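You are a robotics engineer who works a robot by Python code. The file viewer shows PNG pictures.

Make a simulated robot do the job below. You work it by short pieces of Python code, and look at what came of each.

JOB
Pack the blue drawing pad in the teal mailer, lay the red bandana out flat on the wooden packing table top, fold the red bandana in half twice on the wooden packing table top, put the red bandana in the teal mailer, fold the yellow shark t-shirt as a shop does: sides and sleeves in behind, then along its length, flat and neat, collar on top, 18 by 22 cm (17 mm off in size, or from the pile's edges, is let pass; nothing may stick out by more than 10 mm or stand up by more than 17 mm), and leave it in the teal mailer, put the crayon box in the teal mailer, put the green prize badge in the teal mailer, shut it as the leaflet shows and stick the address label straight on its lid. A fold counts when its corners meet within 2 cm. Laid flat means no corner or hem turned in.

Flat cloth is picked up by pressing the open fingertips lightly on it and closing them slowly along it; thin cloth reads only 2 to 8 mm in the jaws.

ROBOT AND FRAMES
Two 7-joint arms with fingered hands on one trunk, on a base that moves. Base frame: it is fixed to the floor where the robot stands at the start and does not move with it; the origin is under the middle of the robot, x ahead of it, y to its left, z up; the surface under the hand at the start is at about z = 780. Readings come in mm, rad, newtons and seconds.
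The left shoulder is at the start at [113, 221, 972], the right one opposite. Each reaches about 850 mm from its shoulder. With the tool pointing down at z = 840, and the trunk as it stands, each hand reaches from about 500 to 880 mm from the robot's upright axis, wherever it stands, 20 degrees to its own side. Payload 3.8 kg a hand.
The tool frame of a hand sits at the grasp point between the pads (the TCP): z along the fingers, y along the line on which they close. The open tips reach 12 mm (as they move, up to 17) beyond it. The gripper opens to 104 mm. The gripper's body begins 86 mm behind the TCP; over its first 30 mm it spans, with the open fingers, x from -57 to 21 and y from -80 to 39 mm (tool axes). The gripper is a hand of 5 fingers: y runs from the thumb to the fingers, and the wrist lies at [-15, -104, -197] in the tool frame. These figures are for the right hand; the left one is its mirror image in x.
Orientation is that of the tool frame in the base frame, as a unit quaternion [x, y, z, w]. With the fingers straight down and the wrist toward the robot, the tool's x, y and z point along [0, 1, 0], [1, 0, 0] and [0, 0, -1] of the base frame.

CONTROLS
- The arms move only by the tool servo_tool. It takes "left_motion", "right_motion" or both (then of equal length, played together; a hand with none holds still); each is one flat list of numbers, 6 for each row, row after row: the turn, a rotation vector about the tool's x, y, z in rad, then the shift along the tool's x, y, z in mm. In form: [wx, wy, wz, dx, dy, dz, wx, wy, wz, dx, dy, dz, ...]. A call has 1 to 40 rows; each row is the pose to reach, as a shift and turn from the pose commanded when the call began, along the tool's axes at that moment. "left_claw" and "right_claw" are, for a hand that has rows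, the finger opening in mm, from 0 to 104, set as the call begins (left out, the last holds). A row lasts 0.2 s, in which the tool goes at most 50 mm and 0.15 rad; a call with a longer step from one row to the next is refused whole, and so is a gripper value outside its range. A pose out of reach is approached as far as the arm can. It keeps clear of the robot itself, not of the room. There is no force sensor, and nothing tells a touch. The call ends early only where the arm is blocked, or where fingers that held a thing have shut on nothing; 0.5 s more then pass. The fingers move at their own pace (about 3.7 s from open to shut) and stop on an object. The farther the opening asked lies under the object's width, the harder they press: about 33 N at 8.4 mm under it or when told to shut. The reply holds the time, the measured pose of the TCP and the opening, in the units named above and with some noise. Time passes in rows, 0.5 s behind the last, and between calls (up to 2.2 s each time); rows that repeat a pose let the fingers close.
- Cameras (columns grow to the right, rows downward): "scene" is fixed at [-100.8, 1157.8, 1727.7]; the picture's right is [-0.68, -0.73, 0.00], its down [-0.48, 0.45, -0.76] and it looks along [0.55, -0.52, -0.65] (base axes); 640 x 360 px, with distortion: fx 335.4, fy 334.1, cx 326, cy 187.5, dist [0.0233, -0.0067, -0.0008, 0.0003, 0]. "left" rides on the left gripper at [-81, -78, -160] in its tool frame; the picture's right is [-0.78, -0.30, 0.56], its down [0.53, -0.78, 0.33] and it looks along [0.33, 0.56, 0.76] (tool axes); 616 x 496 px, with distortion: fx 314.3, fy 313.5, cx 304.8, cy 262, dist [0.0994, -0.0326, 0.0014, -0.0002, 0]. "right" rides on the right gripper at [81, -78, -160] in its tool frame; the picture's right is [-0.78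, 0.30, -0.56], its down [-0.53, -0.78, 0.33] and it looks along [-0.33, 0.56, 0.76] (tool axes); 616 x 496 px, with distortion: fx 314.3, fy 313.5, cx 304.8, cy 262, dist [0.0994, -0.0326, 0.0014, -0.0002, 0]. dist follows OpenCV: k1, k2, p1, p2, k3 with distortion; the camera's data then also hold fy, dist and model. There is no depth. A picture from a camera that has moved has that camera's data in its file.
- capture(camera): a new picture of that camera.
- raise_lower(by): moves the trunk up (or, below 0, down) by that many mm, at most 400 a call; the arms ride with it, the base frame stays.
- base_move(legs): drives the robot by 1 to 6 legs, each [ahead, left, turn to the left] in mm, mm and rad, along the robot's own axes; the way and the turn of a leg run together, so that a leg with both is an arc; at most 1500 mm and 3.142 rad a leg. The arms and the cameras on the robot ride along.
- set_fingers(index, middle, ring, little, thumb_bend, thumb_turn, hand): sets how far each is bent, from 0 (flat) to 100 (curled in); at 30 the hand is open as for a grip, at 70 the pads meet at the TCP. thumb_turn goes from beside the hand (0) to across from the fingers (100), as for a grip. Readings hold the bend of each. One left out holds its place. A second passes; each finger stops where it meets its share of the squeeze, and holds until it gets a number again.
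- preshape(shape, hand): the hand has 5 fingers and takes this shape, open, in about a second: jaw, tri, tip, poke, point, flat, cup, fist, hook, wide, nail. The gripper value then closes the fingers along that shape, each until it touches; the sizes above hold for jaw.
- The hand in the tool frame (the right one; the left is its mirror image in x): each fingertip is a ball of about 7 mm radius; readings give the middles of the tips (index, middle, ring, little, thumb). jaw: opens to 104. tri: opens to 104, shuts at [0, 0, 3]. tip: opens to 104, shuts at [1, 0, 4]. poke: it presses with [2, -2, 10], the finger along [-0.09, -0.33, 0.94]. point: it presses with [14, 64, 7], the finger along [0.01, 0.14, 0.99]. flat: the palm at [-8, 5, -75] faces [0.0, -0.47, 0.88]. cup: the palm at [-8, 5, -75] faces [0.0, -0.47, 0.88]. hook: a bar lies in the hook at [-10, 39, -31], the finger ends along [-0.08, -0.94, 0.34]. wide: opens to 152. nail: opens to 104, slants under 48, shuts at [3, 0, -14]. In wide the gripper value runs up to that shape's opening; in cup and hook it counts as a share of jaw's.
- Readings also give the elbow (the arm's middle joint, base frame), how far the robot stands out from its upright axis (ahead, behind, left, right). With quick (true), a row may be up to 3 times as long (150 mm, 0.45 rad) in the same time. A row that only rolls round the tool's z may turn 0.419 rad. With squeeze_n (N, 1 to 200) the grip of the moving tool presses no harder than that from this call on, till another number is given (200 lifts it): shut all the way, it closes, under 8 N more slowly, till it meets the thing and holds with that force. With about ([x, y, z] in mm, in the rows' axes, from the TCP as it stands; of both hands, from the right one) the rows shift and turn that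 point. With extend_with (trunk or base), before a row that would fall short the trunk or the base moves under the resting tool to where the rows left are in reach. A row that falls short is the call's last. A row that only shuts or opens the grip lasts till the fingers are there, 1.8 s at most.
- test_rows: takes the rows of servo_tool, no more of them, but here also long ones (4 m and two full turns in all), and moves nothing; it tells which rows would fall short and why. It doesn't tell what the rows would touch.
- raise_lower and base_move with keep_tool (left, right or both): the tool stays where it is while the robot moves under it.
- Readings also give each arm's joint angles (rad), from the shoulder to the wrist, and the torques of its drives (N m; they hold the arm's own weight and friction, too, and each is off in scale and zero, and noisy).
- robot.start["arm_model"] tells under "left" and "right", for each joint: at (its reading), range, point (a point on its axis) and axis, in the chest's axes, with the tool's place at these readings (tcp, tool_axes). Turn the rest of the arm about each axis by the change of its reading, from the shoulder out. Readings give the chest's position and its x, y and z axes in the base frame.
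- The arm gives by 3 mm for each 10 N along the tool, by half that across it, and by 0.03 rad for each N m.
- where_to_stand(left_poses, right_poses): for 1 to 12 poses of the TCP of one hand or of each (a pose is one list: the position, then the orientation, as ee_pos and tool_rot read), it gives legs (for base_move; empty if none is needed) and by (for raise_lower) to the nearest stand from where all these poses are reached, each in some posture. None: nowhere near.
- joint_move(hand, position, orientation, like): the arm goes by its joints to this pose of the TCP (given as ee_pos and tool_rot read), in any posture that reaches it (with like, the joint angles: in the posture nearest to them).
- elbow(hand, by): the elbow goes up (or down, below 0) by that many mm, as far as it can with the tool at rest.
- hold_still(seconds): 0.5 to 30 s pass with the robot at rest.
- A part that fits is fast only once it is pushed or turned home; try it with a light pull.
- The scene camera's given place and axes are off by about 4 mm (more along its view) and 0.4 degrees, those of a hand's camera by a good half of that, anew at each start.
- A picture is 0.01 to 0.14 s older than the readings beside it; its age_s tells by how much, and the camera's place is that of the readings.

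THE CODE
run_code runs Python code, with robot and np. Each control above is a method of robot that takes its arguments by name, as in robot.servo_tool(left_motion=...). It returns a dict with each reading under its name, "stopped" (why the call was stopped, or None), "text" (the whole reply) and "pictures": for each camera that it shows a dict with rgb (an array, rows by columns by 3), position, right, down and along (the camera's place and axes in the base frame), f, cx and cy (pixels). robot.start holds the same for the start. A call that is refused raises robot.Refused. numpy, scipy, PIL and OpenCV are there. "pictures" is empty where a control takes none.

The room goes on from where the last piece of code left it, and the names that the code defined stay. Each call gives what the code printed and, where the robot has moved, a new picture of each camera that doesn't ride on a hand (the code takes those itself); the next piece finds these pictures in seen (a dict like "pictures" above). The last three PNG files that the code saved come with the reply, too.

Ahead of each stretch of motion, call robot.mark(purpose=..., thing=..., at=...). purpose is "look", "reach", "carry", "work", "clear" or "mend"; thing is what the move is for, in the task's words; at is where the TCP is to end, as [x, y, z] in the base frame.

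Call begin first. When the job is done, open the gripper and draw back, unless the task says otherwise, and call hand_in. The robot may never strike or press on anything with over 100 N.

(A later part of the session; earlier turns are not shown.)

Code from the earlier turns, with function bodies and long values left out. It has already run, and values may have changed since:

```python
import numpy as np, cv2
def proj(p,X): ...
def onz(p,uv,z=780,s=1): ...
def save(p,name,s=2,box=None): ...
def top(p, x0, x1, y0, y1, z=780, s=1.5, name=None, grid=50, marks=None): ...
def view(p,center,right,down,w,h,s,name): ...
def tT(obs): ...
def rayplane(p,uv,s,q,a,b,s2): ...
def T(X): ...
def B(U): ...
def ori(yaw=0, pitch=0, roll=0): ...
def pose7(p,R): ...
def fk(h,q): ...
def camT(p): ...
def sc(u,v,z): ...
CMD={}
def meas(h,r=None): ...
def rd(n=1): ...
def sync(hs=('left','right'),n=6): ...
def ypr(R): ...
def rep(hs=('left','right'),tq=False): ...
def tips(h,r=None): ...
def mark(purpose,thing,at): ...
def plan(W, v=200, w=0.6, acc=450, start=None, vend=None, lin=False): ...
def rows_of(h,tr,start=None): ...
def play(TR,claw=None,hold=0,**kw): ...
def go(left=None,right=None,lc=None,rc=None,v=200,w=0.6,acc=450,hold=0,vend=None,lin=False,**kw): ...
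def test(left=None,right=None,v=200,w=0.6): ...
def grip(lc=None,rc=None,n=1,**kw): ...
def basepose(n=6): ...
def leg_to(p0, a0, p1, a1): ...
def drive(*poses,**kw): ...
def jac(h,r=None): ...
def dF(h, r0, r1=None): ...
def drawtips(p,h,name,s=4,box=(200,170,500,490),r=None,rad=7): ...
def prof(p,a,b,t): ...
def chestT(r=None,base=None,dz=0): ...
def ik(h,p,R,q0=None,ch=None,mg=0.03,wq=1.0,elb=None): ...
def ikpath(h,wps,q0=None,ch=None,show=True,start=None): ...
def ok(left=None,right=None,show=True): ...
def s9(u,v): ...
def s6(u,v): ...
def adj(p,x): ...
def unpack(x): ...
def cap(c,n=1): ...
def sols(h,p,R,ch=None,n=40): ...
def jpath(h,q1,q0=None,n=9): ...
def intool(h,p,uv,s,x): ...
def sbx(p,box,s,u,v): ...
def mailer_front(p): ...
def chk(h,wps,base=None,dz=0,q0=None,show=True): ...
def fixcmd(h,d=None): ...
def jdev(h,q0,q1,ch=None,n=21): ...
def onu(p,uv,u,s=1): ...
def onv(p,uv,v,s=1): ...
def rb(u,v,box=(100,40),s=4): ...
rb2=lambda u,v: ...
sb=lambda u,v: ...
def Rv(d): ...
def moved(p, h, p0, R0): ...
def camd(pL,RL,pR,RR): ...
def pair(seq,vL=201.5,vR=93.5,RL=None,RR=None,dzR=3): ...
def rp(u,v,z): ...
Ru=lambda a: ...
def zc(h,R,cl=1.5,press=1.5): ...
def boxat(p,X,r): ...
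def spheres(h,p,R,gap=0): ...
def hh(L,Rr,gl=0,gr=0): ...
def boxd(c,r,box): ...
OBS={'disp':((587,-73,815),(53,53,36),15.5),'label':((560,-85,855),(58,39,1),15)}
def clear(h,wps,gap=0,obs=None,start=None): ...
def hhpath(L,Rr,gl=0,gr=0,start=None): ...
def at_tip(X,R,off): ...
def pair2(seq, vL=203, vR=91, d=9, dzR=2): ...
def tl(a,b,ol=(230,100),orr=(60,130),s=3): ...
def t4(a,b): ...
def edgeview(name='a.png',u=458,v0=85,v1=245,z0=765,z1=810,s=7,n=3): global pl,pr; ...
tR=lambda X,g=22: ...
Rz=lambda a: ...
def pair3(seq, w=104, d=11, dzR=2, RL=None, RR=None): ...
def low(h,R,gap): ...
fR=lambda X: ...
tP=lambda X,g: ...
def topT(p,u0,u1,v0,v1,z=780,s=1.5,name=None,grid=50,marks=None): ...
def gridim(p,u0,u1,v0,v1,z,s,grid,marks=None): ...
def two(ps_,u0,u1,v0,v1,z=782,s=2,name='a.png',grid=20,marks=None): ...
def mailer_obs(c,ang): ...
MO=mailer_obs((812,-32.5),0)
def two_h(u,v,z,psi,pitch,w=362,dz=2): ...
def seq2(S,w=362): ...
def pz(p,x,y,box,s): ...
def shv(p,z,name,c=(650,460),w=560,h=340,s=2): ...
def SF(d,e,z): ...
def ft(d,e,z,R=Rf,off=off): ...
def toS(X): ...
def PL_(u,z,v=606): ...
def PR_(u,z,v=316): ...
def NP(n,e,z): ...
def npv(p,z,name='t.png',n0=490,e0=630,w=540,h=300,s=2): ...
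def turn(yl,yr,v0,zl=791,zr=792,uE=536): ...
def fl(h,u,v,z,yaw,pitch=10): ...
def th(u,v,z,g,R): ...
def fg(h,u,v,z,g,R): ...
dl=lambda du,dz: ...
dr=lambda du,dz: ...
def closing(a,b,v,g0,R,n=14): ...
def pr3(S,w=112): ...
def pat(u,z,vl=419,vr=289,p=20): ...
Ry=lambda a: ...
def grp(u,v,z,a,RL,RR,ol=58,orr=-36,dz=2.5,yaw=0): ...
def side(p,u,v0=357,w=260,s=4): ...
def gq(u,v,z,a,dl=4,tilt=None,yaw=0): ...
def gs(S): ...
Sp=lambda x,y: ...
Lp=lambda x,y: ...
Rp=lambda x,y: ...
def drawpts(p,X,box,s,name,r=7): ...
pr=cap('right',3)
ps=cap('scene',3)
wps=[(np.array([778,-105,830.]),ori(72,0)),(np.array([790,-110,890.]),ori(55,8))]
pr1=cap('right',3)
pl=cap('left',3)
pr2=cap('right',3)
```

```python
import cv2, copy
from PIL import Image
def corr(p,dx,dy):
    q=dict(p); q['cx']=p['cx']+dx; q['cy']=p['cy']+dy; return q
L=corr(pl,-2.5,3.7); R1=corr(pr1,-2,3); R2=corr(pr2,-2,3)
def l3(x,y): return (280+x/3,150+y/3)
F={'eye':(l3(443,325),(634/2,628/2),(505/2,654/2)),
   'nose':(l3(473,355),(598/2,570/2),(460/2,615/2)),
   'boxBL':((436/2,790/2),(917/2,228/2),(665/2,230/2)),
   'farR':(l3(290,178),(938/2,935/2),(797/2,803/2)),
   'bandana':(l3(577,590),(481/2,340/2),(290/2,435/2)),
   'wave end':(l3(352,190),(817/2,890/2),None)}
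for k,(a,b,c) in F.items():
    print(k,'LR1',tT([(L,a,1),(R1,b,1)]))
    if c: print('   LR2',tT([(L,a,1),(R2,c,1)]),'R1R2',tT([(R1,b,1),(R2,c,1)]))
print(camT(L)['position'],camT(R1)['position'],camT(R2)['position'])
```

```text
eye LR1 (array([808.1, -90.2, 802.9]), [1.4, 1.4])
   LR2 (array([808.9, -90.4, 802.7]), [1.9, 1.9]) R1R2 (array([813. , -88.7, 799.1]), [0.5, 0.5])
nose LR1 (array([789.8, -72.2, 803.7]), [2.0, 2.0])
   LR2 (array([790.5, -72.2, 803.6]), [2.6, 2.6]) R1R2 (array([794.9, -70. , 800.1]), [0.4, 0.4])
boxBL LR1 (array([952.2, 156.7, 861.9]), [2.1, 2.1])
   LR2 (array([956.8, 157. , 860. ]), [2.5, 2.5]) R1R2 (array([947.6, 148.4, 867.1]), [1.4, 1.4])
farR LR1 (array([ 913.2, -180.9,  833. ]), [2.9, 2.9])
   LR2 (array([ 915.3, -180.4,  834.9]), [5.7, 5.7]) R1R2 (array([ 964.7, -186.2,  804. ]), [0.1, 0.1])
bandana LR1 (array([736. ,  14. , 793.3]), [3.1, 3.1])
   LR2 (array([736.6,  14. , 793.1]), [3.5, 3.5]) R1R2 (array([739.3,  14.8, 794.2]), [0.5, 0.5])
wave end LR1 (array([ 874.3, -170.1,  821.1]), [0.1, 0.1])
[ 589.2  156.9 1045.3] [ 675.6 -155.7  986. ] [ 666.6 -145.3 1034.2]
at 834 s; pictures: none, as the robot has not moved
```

```python
def projN(p,X):
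    c=camT(p); d=X-c['position']
    x=d@c['right']/(d@c['along']); y=d@c['down']/(d@c['along'])
    k=p.get('dist',[0.0994,-0.0326,0.0014,-0.0002,0]); r2=x*x+y*y
    f=1+k[0]*r2+k[1]*r2*r2
    xd=x*f+2*k[2]*x*y+k[3]*(r2+2*x*x); yd=y*f+k[2]*(r2+2*y*y)+2*k[3]*x*y
    return p['cx']+p['f']*xd, p['cy']+p.get('fy',p['f'])*yd
def warp(p,U,V,z):
    X=np.stack([U,V,np.full_like(U,z)],-1); a,b=projN(p,X)
    return cv2.remap(p['rgb'].astype(np.float32),a.astype(np.float32),b.astype(np.float32),cv2.INTER_CUBIC)
print(projN(L,np.array([808.1,-90.2,802.9])), proj(camT(L),np.array([808.1,-90.2,802.9])))
def strip(ps_,u0,u1,v0,v1,zs,s,name):
    us=np.arange(u1,u0,-1/s); vs=np.arange(v1,v0,-1/s); V,U=np.meshgrid(vs,us)
    rows=[np.hstack([warp(p,U,V,z) for p in ps_]) for z in zs]
    Image.fromarray(np.clip(np.vstack(rows),0,255).astype(np.uint8)).save(name)
two([L,R1,R2],680,950,-220,10,803,2,'a.png',20)
save(pr1,'r1.png',4,(300,380,520,496)); save(pr2,'r2.png',4,(150,370,450,496))
```

```text
(np.float64(426.45947619833265), np.float64(258.04352864529477)) [426.5 258. ]
at 834 s; pictures: a.png, r1.png, r2.png
```

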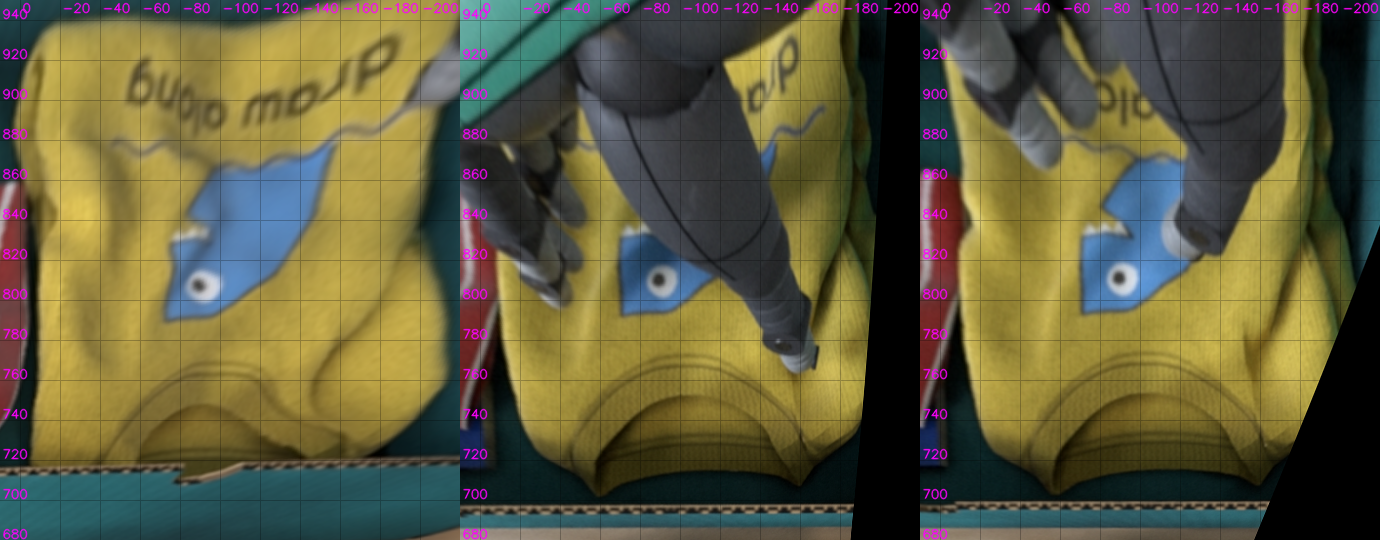

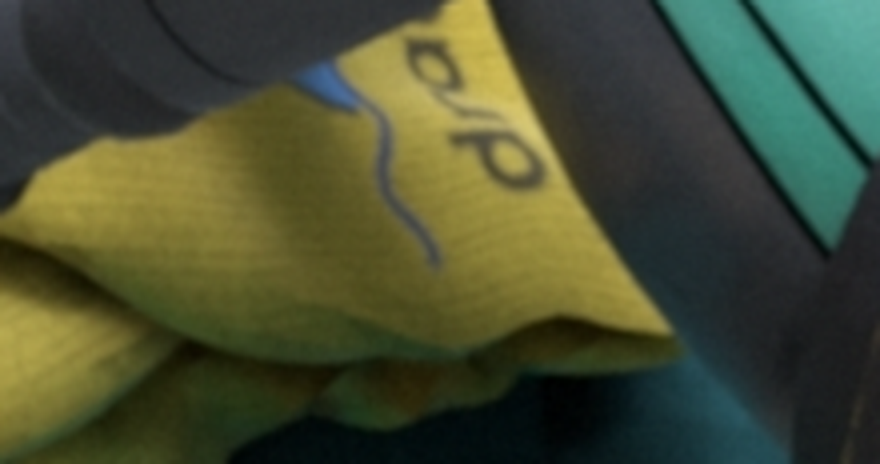

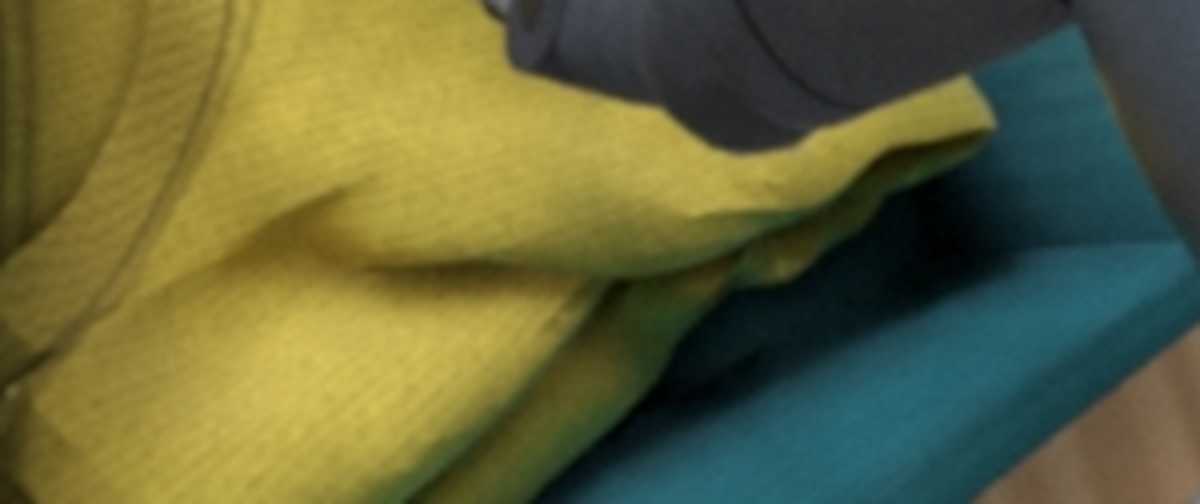

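```python
def r14(x,y): return (300+x/4,380+y/4)
def r24(x,y): return (150+x/4,370+y/4)
save(pl,'l.png',6,(320,170,540,330))
for k,a,b in [('d',l3(307,222),r14(510,163)),('a',l3(308,268),r14(432,65)),('tail',l3(357,238),r14(358,105)),('wave',l3(352,190),r14(436,268))]:
    print(k,tT([(L,a,1),(R1,b,1)]))
print('corner',tT([(R1,r14(678,345),1),(R2,r24(993,125),1)]))
print('cross',tT([(R1,r14(185,342),1),(R2,r24(610,283),1)]))
print('lump',tT([(R1,r14(385,428),1),(R2,r24(775,283),1)]))
print('arch',tT([(R1,r14(560,318),1),(R2,r24(895,152),1)]))
for z in (800,810,820,830): print(z,onz(R2,r24(993,125),z),onz(R1,r14(678,345),z))
```

```text
d (array([ 896. , -155.1,  820.3]), [1.3, 1.3])
a (array([ 898.1, -139. ,  804.1]), [1.2, 1.2])
tail (array([ 869.5, -147.6,  810. ]), [1.2, 1.2])
wave (array([ 875.3, -171.3,  820.3]), [0.1, 0.1])
corner (array([ 958.3, -184.9,  808.7]), [0.2, 0.2])
cross (array([ 830.5, -182.4,  808.2]), [0.3, 0.3])
lump (array([ 864. , -193. ,  816.5]), [0.2, 0.2])
arch (array([ 904.5, -179. ,  821.8]), [0.8, 0.8])
800 [980.4 117.  800. ] [982.6 118.2 800. ]
810 [967.5 114.8 810. ] [966.9 114.9 810. ]
820 [954.7 112.5 820. ] [951.3 111.7 820. ]
830 [941.8 110.3 830. ] [935.6 108.4 830. ]
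at 834 s; pictures: l.png
```

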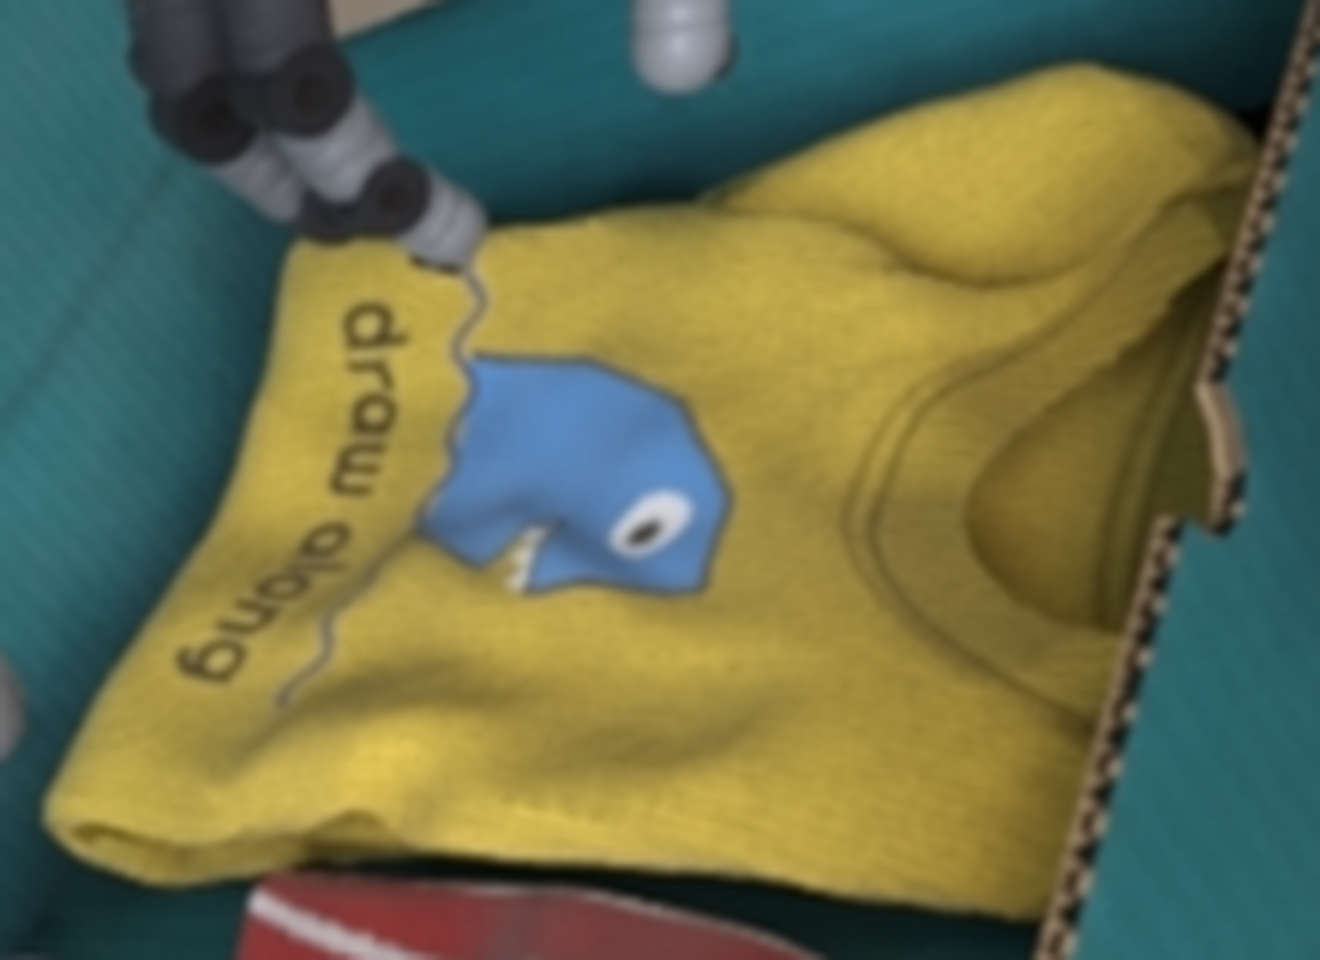

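```python
two([L,R2],660,980,-240,180,867,1.6,'a.png',20)
for name,p,R in [('corner',(903,-172,800),ori(-10,25)),('corner2',(905,-175,800),ori(-20,25)),('ridge',(850,-172,800),ori(-70,25)),('ridge2',(805,-172,800),ori(-70,25)),('sh',(750,-178,800),ori(-70,25)),('farL',(903,-45,800),ori(-10,25)),('hump',(845,-35,800),ori(-70,25))]:
    p=np.array(p,float)
    print(name,clear('left',[(p,R)],0,MO,start=(p+[0,0,30],R)))
    chk('left',[(p,R)])
```

```text
Traceback (most recent call last):
  File "code315", line 4, in <module>
    print(name,clear('left',[(p,R)],0,MO,start=(p+[0,0,30],R)))
               ~~~~~^^^^^^^^^^^^^^^^^^^^^^^^^^^^^^^^^^^^^^^^^^
TypeError: tuple indices must be integers or slices, not str
at 834 s; pictures: a.png
```

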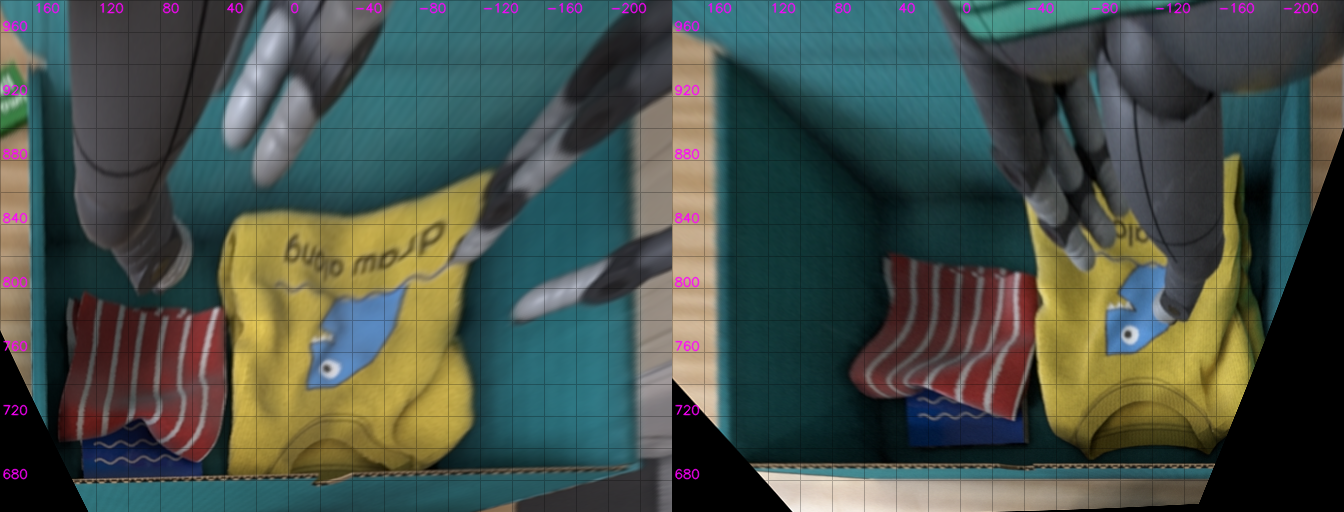

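```python
MO['wr']=(np.array([812,-205.5,823.5]),(131,6.5,43.5),0)
MO['wl']=(np.array([812,150,823.5]),(131,6.5,43.5),0)
for name,p,R in [('corner',(903,-172,800),ori(-10,25)),('corner2',(905,-170,800),ori(-20,25)),('corner3',(905,-172,800),ori(0,25)),('ridge',(850,-168,800),ori(-70,25)),('ridge2',(805,-168,800),ori(-70,25)),('sh',(750,-170,800),ori(-70,25)),('sh',(750,-172,800),ori(-20,20)),('farL',(903,-45,800),ori(-10,25)),('hump',(845,-35,800),ori(-70,25))]:
    p=np.array(p,float)
    print(name,clear('left',[(p,R)],0,MO,start={'left':(p+[0,0,30],R)}))
    chk('left',[(p,R)])
```

```text
corner {'front': (36, 2), 'back': (13, 22), 'wl': (233, 2), 'wr': (10, 14), 'flapL': (268, 4), 'flapR': (39, 14)}
left None [0.0] [1.83, 0.13, -1.49, 1.08, 0.52, -0.88, 1.12] [513.2 121.2 938.7]
corner2 {'front': (44, 2), 'back': (5, 26), 'wl': (203, 2), 'wr': (11, 14), 'flapL': (256, 6), 'flapR': (40, 14)}
left None [0.0] [1.78, 0.19, -1.41, 1.09, 0.64, -0.73, 0.85] [510.7 138.4 928. ]
corner3 {'front': (34, 2), 'back': (15, 14), 'wl': (258, 6), 'wr': (5, 8), 'flapL': (274, 4), 'flapR': (39, 14)}
left None [0.0] [1.91, 0.04, -1.63, 0.99, 0.54, -1.0, 1.32] [514.3  93.2 958.1]
ridge {'front': (35, 0), 'back': (37, 26), 'wl': (110, 2), 'wr': (11, 14), 'flapL': (157, 2), 'flapR': (68, 26)}
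left None [0.0] [1.79, 0.24, -1.35, 0.82, 2.17, -0.82, -1.0] [509.5 153.3 932.1]
ridge2 {'front': (19, 0), 'back': (82, 26), 'wl': (110, 2), 'wr': (11, 14), 'flapL': (190, 2), 'flapR': (102, 26)}
left None [0.0] [1.79, 0.42, -1.42, 1.18, 2.1, -0.69, -0.81] [497.1 204.9 931.6]
sh {'front': (15, 8), 'back': (137, 26), 'wl': (112, 2), 'wr': (9, 14), 'flapL': (235, 2), 'flapR': (150, 26)}
left None [0.0] [1.82, 0.57, -1.51, 1.5, 1.99, -0.56, -0.6] [481.1 245.3 940.9]
sh {'front': (-24, 8), 'back': (154, 26), 'wl': (226, 2), 'wr': (7, 14), 'flapL': (323, 4), 'flapR': (171, 18)}
left None [0.0] [1.72, 0.43, -1.39, 1.79, 0.53, -1.16, 1.11] [492.7 208.  913.2]
farL {'front': (36, 2), 'back': (13, 22), 'wl': (113, 2), 'wr': (82, 0), 'flapL': (146, 4), 'flapR': (160, 14)}
left None [0.0] [1.71, 0.48, -1.32, 1.35, 0.54, -0.85, 0.94] [487.5 222.  914. ]
hump {'front': (31, 0), 'back': (42, 26), 'wl': (23, 2), 'wr': (144, 14), 'flapL': (97, 2), 'flapR': (187, 18)}
left None [0.0] [1.75, 0.53, -1.3, 0.95, 2.26, -0.96, -1.12] [484.  235.6 927.6]
at 834 s; pictures: none, as the robot has not moved
```

```python
Lw=[(np.array([810,-20,915.]),ori(-35,26))]
Rw=[(np.array([760,-200,940.]),ori(40,18)),(np.array([690,-420,960.]),ori(15,30))]
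print(clear('left',Lw,23,MO),clear('right',Rw,30,MO)); print(hhpath(Lw,Rw,23,30))
chk('right',Rw); chk('left',Lw); ok(left=Lw,right=Rw)
```

```text
{'front': (73, 9), 'back': (85, 25), 'wl': (67, 9), 'wr': (164, 12), 'flapL': (146, 25), 'flapR': (210, 13)} {'front': (77, 9), 'back': (89, 26), 'wl': (234, 13), 'wr': (46, 9), 'flapL': (271, 14), 'flapR': (118, 26)}
Traceback (most recent call last):
  File "code317", line 3, in <module>
    print(clear('left',Lw,23,MO),clear('right',Rw,30,MO)); print(hhpath(Lw,Rw,23,30))
                                                                 ~~~~~~^^^^^^^^^^^^^
ValueError: setting an array element with a sequence. The requested array has an inhomogeneous shape after 1 dimensions. The detected shape was (2,) + inhomogeneous part.
at 834 s; pictures: none, as the robot has not moved
```

```python
Lw=[(np.array([765,65,935.]),ori(-46,28)),(np.array([810,-20,915.]),ori(-35,26))]
print(hhpath(Lw,Rw,23,30))
chk('right',Rw); chk('left',Lw); ok(left=Lw,right=Rw)
```

```text
(154.2, (12, 14))
right None [0.0, 0.0] [1.93, 1.65, -1.21, 2.17, 1.37, -0.74, 0.42] [ 230.  -624.1  981.2]
left None [0.0, 0.0] [2.05, 0.87, -1.49, 1.69, 1.33, -0.66, 0.36] [431.2 315.5 994.8]
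at 834 s; pictures: scene
```

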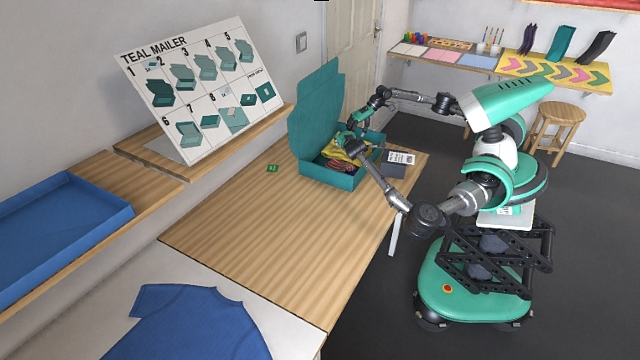

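```python
mark('reach','yellow shark t-shirt',Lw[-1][0])
go(left=Lw,right=Rw,lc=0,v=200)
rep()
pl2=cap('left',3); L2=corr(pl2,-2.5,3.7)
save(pl2,'l.png',2)
two([L,L2],680,950,-220,10,803,2.4,'a.png',20)
```

```text
t=837.3 stop=None base [ 108.2 -112.4] 0.2 chest z 985.7
  left [809.3 -19.4 915.8] err [-0.7  0.6  0.8] ypr [-34.7  26.   -0.1] dR 0.4 gap 0.0 elbow [ 428.2  315.8 1008.1]
  right [ 690.  -420.1  960.5] err [-0.  -0.1  0.5] ypr [14.9 30.1  0.1] dR 0.2 gap 28.6 elbow [ 228.2 -623.9  984. ]
at 837 s; pictures: scene, l.png, a.png
```

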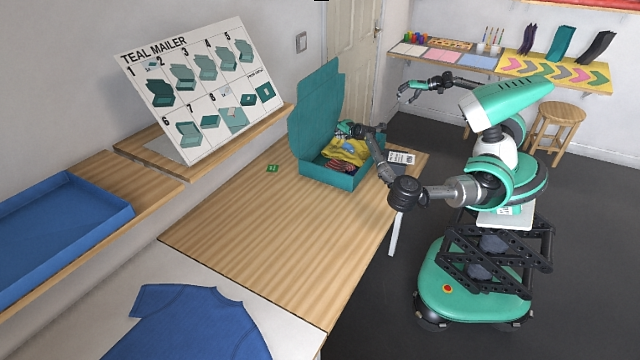

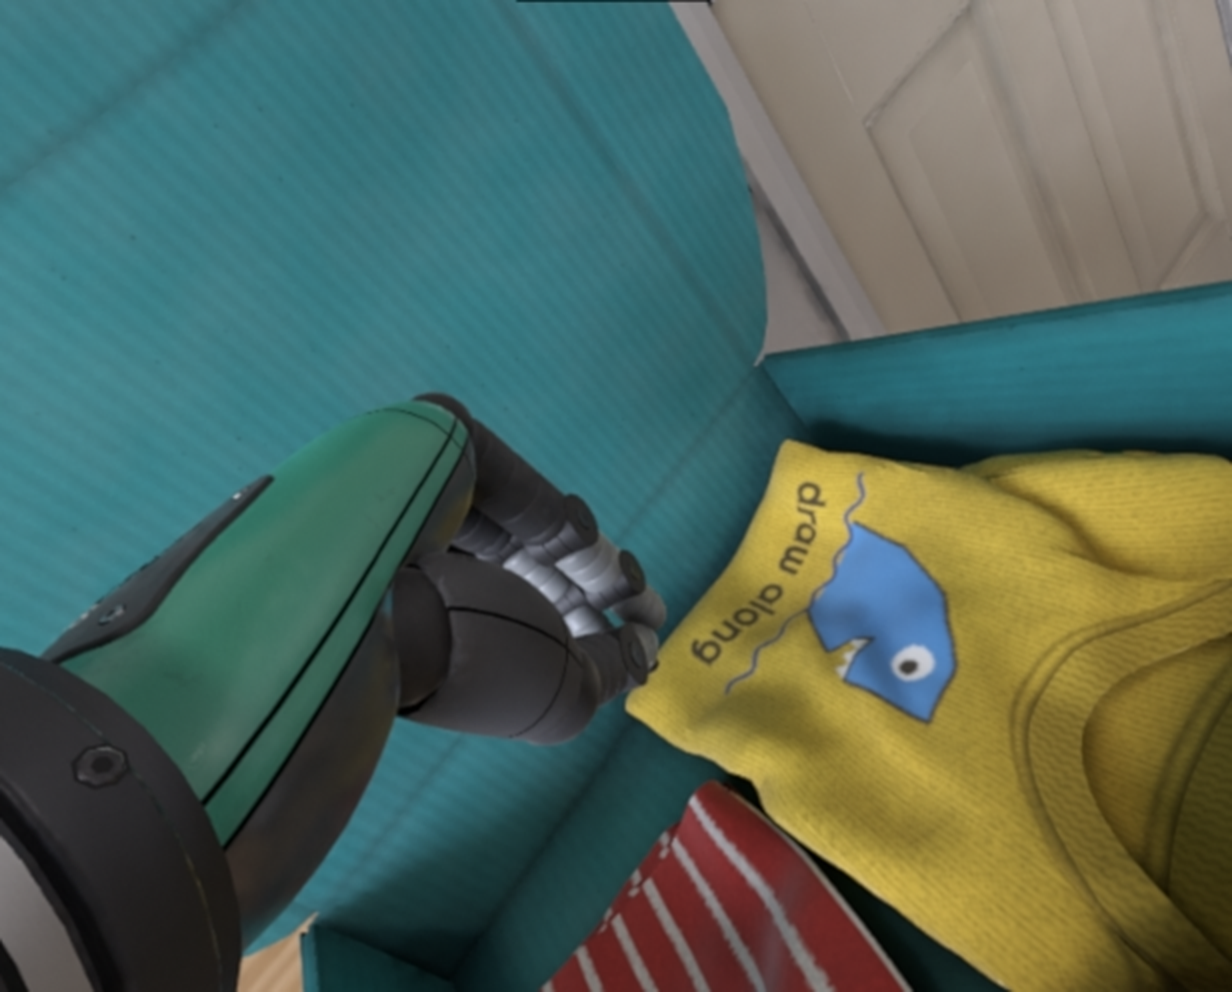

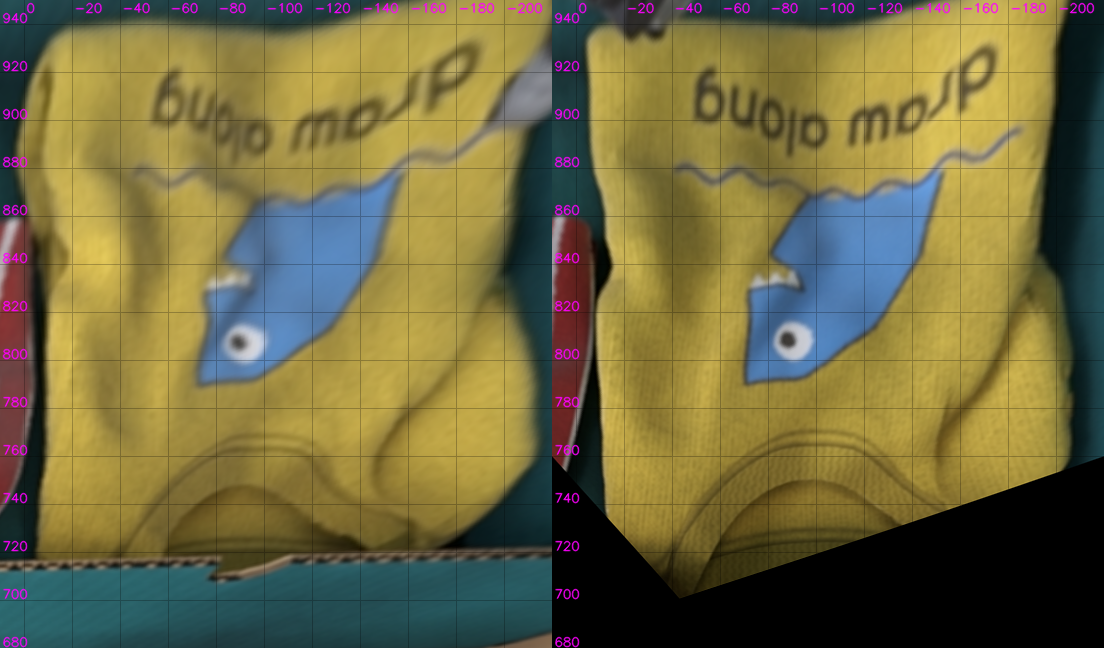

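```python
def pair(pa,pb,z0,A,Bb):
    out=[]
    for a,b in zip(A,Bb):
        ua=proj(camT(pa),np.array([a[0],a[1],z0],float)); ub=proj(camT(pb),np.array([b[0],b[1],z0],float))
        out.append(tT([(pa,tuple(ua),1),(pb,tuple(ub),1)]))
    return out
def tp(x,y,x0=0,s=2.4,u1=950,v1=10): return (u1-y/s, v1-(x-x0)/s)
A=[(240,342),(198,385),(402,170),(476,45),(135,170),(158,90),(225,260),(330,330),(374,470),(47,262),(50,40),(254,203)]
Bb=[(788,340),(745,384),(941,171),(992,50),(675,169),(697,90),(771,259),(877,328),(938,470),(611,265),(589,35),(808,196)]
for nm,r in zip('eye nose tail dtop waveL g mouth back creaseEnd notch farL belly'.split(),pair(L,L2,803,[tp(*a) for a in A],[tp(*b,552) for b in Bb])): print(nm,r)
def sweep(pa,pb,u0,u1,v0,v1,zs,s=1.0,sig=7):
    us=np.arange(u1,u0,-1/s); vs=np.arange(v1,v0,-1/s); V,U=np.meshgrid(vs,us)
    C=[]
    for z in zs:
        a=np.log(warp(pa,U,V,z).clip(5,255)).mean(-1); b=np.log(warp(pb,U,V,z).clip(5,255)).mean(-1)
        a=cv2.GaussianBlur(a,(0,0),1.2*s)-cv2.GaussianBlur(a,(0,0),12*s); b=cv2.GaussianBlur(b,(0,0),1.2*s)-cv2.GaussianBlur(b,(0,0),12*s)
        g=lambda x: cv2.GaussianBlur(x,(0,0),sig*s)
        C.append((g(a*b)-g(a)*g(b))/np.sqrt((g(a*a)-g(a)**2+1e-5)*(g(b*b)-g(b)**2+1e-5)))
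    C=np.array(C); return U,V,np.array(zs)[C.argmax(0)],C.max(0)
def show_h(U,V,Z,C,step=15,th=0.6):
    print('     '+' '.join('%4d'%v for v in V[0,::step]))
    for i in range(0,U.shape[0],step):
        print('%4d '%U[i,0]+' '.join(('%4d'%Z[i,j] if C[i,j]>th else '   .') for j in range(0,U.shape[1],step)))
U,V,Z,C=sweep(L,L2,720,935,-205,-5,np.arange(785,845,1.0)); show_h(U,V,Z,C,12)
```

```text
eye (array([805.7, -87.3, 805.8]), [0.5, 0.5])
nose (array([787.4, -69.5, 806.3]), [0.4, 0.4])
tail (array([ 868.8, -145.9,  812.1]), [0.4, 0.4])
dtop (array([ 898.8, -155.3,  826.5]), [0.4, 0.4])
waveL (array([870.7, -39.9, 810.8]), [0.6, 0.6])
g (array([901.9, -48.6, 811.4]), [0.4, 0.4])
mouth (array([837.9, -79.8, 807.1]), [0.4, 0.4])
back (array([ 809.9, -123.4,  806.7]), [0.6, 0.6])
creaseEnd (array([ 758.9, -156.1,  794.8]), [0.8, 0.8])
notch (array([847.7, -14.8, 795.1]), [1.0, 1.0])
farL (array([923.1,  -5.4, 811.4]), [1.0, 1.0])
belly (array([867.3, -96.7, 802.6]), [1.0, 1.0])
       -5  -17  -29  -41  -53  -65  -77  -89 -101 -113 -125 -137 -149 -161 -173 -185 -197
 935  811  832  806  805  809  808  808  825  824  825  829  830  839  829  833  832  810
 923  813  833  807    .  811  810  808  831  831  832  835  836  836  832  833  829  834
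 911  810  810  808  812  813  811  810  840  840  841  839  837  836  832  830  829    .
 899  787  811  811  812  812  811  844  844  844  844  841  839  838  824  831  831  832
 887  788  787  810  807  809  807  802  844  844  844  844  844  817    .    .  841  838
 875  805  805  810  809  807  808  804  802  844  799  814  817  809  816  807  818    .
 863  805  805  812  811  807  808  806  806  805  799  795  810  810  819  820  820  820
 851  796  807  816  812  809  808  808  808  805  800  797  809  809  819  819  819  818
 839    .  811  818  813  809  808  808  807  805  803  810  809  809  818  819  819  818
 827    .  811  818  813  809  808  808  806  806  806  810  810  809  814  818    .  822
 815  803  803  807  810  808  809  808  804  804  810  809  810  808  816    .  810  809
 803  802  802  806  807  808  809  805  804  805  810  809  808  811  815  814  812  811
 791  802  802  803  806  808  807  805  804  806  810  808  809  812  813  815  814  813
 779  802  802  803  806  808  807  806  804  809  799  802  808  807  811  811  816  814
 767  801  801  801  806  808  808  806  800  796  797  797  795  807  806  812  815  810
 755  799  799  799  805  808  808  803  798  791  785    .  792  828  823    .  817  813
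 743  795  795  796  797  806  804  803  798  792    .    .    .  785    .    .  820    .
 731    .    .    .  804  805  804  801  802    .  808  805    .    .    .    .    .    .
at 837 s; pictures: none, as the robot has not moved
```

```python
Rc=ori(-8,23)
wps=[(np.array([880,-140,880.]),ori(-15,24)),(np.array([903,-167,848.]),Rc)]
print(clear('left',wps+[(np.array([903,-167,798.]),Rc)],0,MO), low('left',Rc,0))
mark('work','yellow shark t-shirt',(903,-167,799))
go(left=wps,v=160)
pl3=cap('left',2); L3=corr(pl3,-2.5,3.7); save(pl3,'l3.png',2); rep(('left',))
```

```text
{'front': (41, 2), 'back': (12, 22), 'wl': (145, 8), 'wr': (15, 14), 'flapL': (166, 4), 'flapR': (42, 14)} -13.38736358827151
t=839.4 stop=None base [ 108.2 -112.4] 0.2 chest z 984.1
  left [ 902.3 -167.6  848.6] err [-0.7 -0.6  0.6] ypr [-7.9 22.9 -0.2] dR 0.2 gap 0.0 elbow [514.4 118.3 993.1]
at 839 s; pictures: scene, l3.png
```

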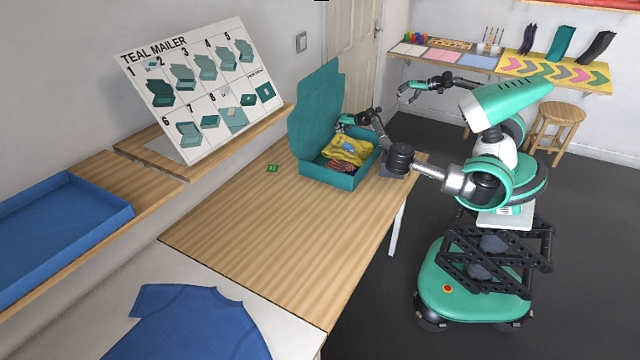

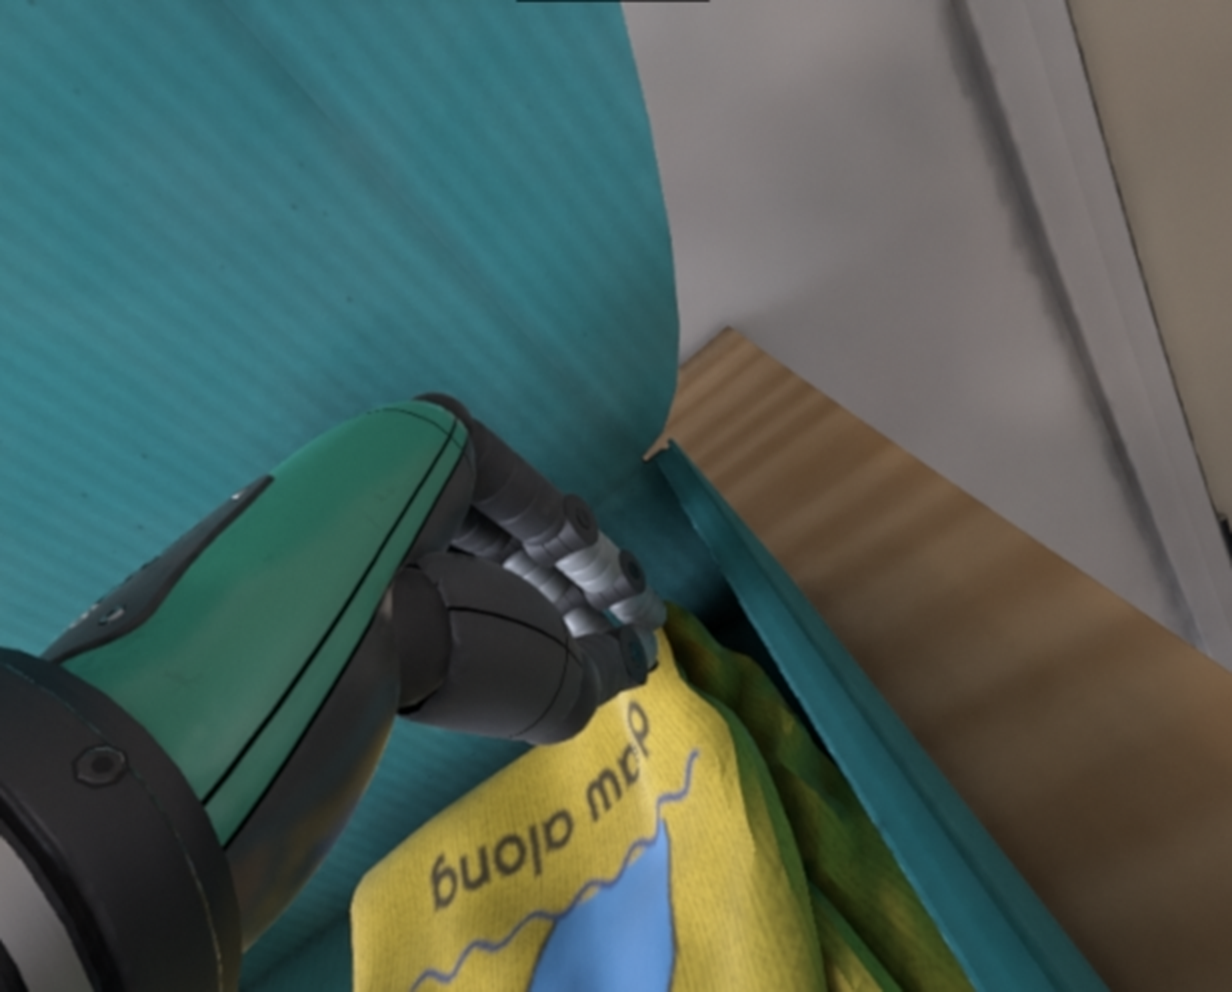

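```python
go(left=[(np.array([903,-167,803.]),Rc)],v=50)
rep(('left',))
pl4=cap('left',2); save(pl4,'l4.png',2)
```

```text
t=840.8 stop=None base [ 108.2 -112.4] 0.2 chest z 985.6
  left [ 903.  -167.4  803.9] err [-0.  -0.4  0.9] ypr [-8.1 23.  -0.2] dR 0.2 gap 0.0 elbow [514.8 117.  973.9]
at 841 s; pictures: scene, l4.png
```

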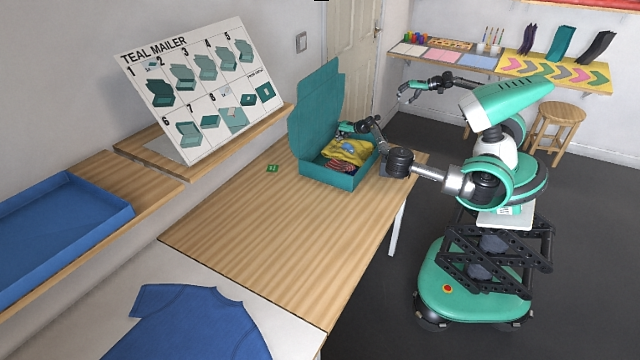

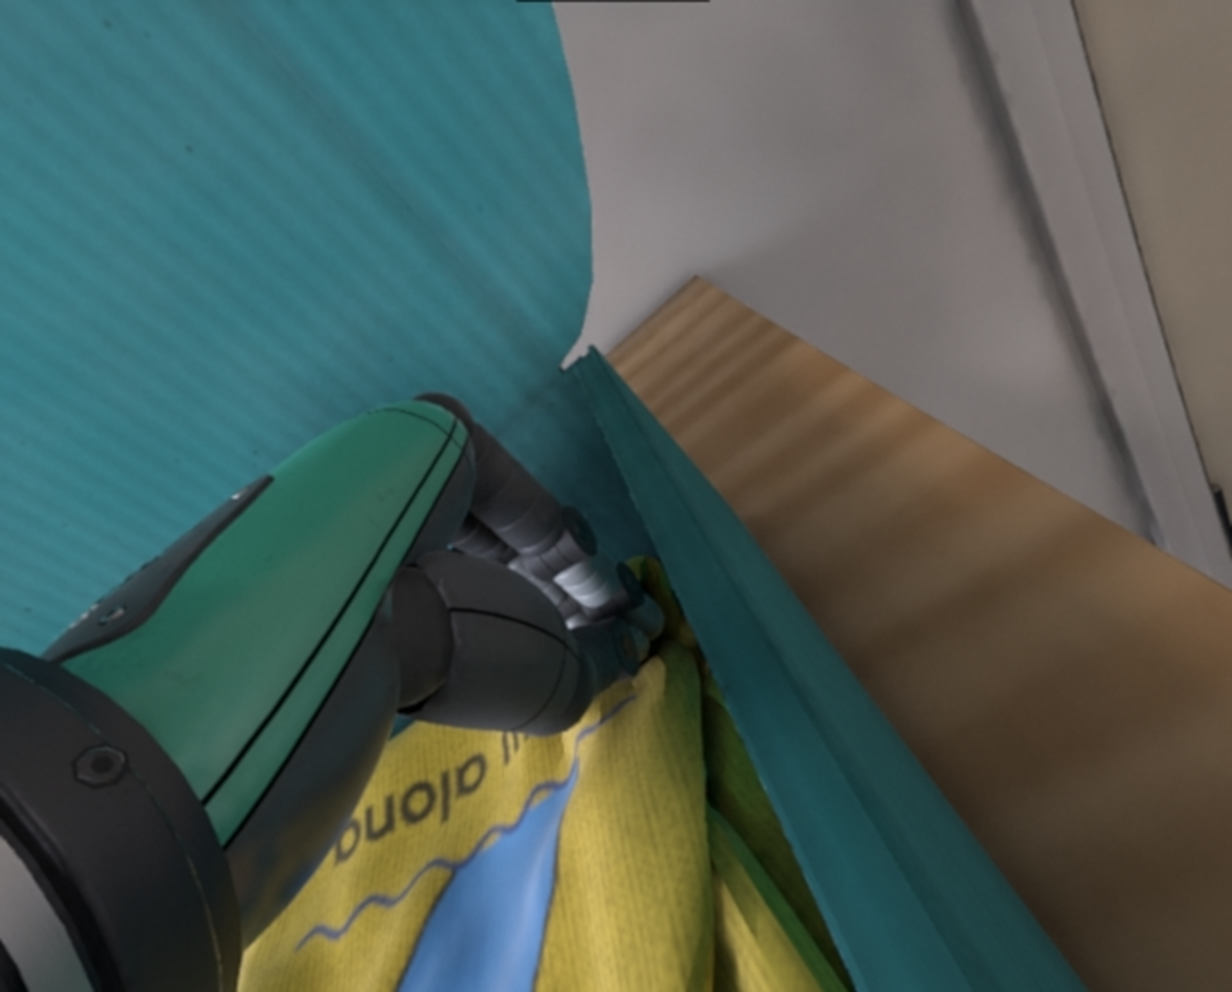

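```python
go(left=[(np.array([903,-167,795.]),Rc)],v=40,hold=2)
rep(('left',))
Rr_=ori(-45,22)
wps=[(np.array([901,-166,835.]),Rc),(np.array([855,-165,860.]),Rr_)]
print(clear('left',wps+[(np.array([855,-167,797.]),Rr_)],0,MO))
mark('work','yellow shark t-shirt',(855,-167,797))
go(left=wps,v=120)
pl5=cap('left',3); L5=corr(pl5,-2.5,3.7); save(pl5,'l5.png',2); rep(('left',))
two([L2,L5],680,950,-220,10,806,2.4,'a.png',20)
```

```text
t=841.7 stop=None base [ 108.2 -112.4] 0.2 chest z 985.9
  left [ 902.2 -167.5  800.2] err [-0.8 -0.5  5.2] ypr [-8.1 23.2 -0.1] dR 0.2 gap 0.0 elbow [514.7 116.9 972. ]
{'front': (26, 0), 'back': (12, 22), 'wl': (149, 2), 'wr': (10, 14), 'flapL': (225, 2), 'flapR': (43, 14)}
t=844.7 stop=None base [ 108.2 -112.4] 0.2 chest z 986.1
  left [ 854.4 -164.4  859.4] err [-0.6  0.6 -0.6] ypr [-44.7  22.1  -0. ] dR 0.3 gap 0.0 elbow [503.  191.2 984.1]
at 845 s; pictures: scene, l5.png, a.png
```

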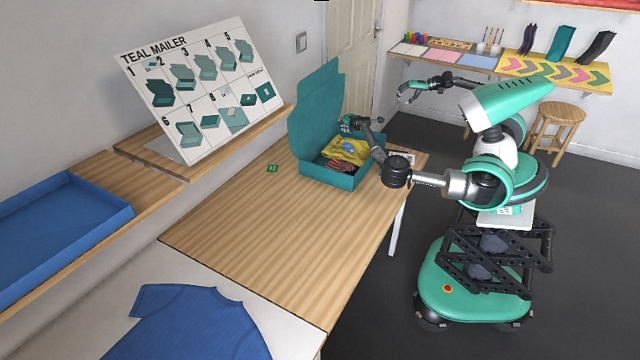

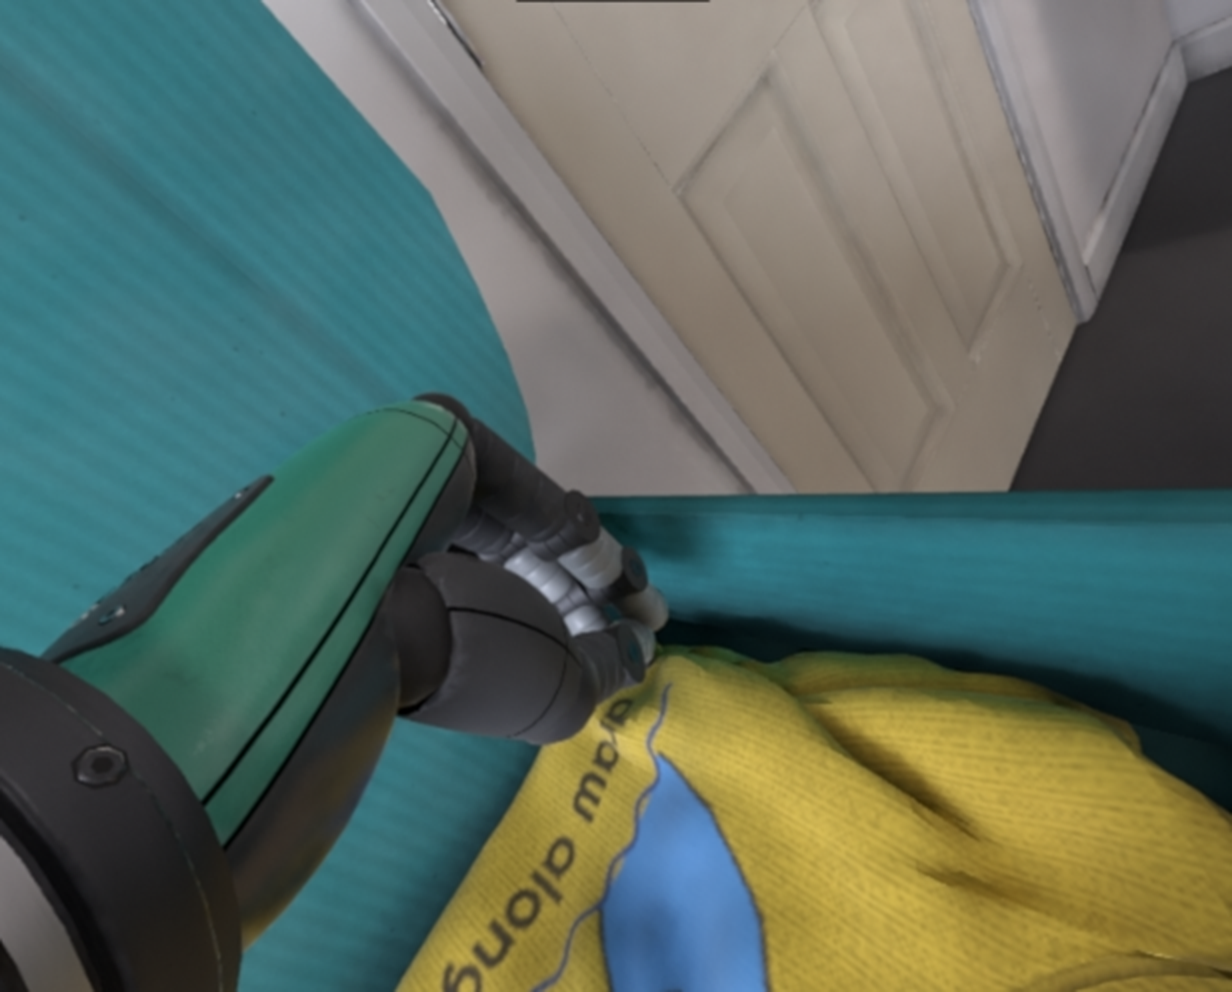

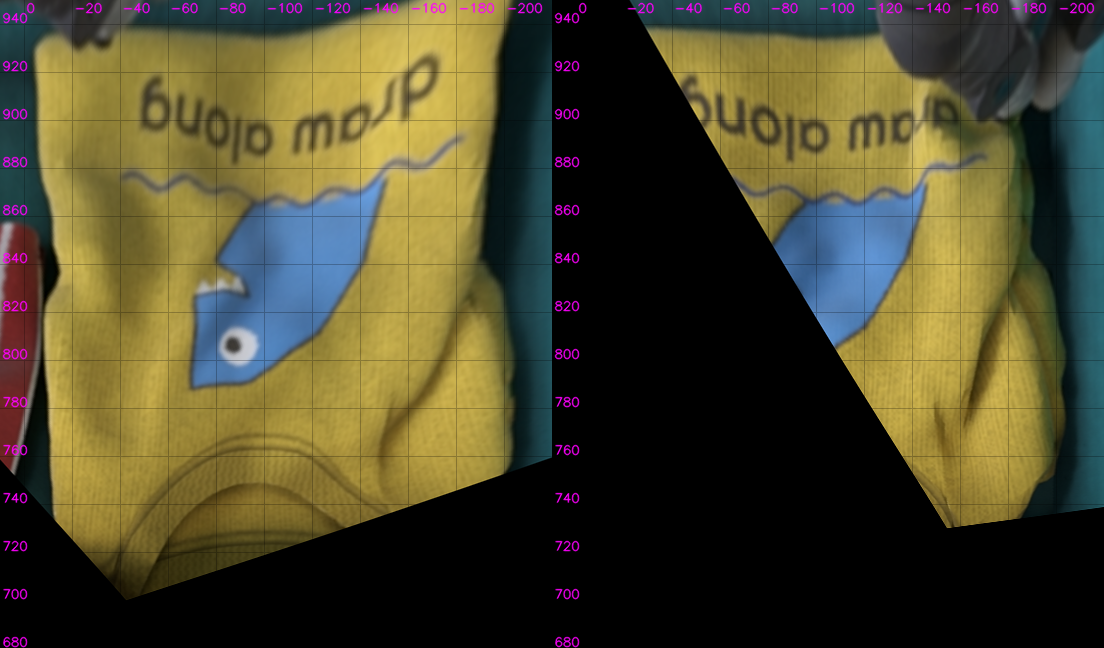

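```python
Rs=ori(-70,22)
A1=[(np.array([853,-162,835.]),Rr_),(np.array([853,-167,799.]),Rr_)]
A2=[(np.array([850,-165,832.]),Rr_),(np.array([815,-160,840.]),ori(-58,22)),(np.array([808,-162,825.]),ori(-60,22)),(np.array([808,-167,800.]),ori(-60,22))]
A3=[(np.array([805,-165,832.]),ori(-60,22)),(np.array([765,-164,838.]),Rs),(np.array([758,-168,822.]),Rs),(np.array([758,-171,800.]),Rs)]
print(clear('left',A1+A2+A3,0,MO))
mark('work','yellow shark t-shirt',A1[-1][0]); go(left=A1,v=70,hold=1); rep(('left',))
mark('work','yellow shark t-shirt',A2[-1][0]); go(left=A2,v=90,hold=1); rep(('left',))
mark('work','yellow shark t-shirt',A3[-1][0]); go(left=A3,v=90,hold=1); rep(('left',))
pl6=cap('left',2); save(pl6,'l6.png',2)
```

```text
{'front': (25, 8), 'back': (39, 26), 'wl': (123, 2), 'wr': (6, 14), 'flapL': (213, 2), 'flapR': (78, 22)}
t=846.6 stop=None base [ 108.2 -112.4] 0.2 chest z 985.0
  left [ 852.6 -166.2  801.6] err [-0.4  0.8  2.6] ypr [-44.8  22.2  -0. ] dR 0.3 gap 0.0 elbow [503.2 192.2 960.9]
t=848.9 stop=None base [ 108.2 -112.4] 0.2 chest z 985.0
  left [ 806.9 -166.8  801.9] err [-1.1  0.2  1.9] ypr [-59.9  22.3   0.1] dR 0.3 gap 0.0 elbow [494.8 214.8 937.8]
t=851.2 stop=None base [ 108.2 -112.4] 0.2 chest z 985.4
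  left [ 757.2 -170.6  799.7] err [-0.8  0.4 -0.3] ypr [-69.8  22.    0.2] dR 0.3 gap 0.0 elbow [484.6 232.8 928. ]
at 852 s; pictures: scene, l6.png
```

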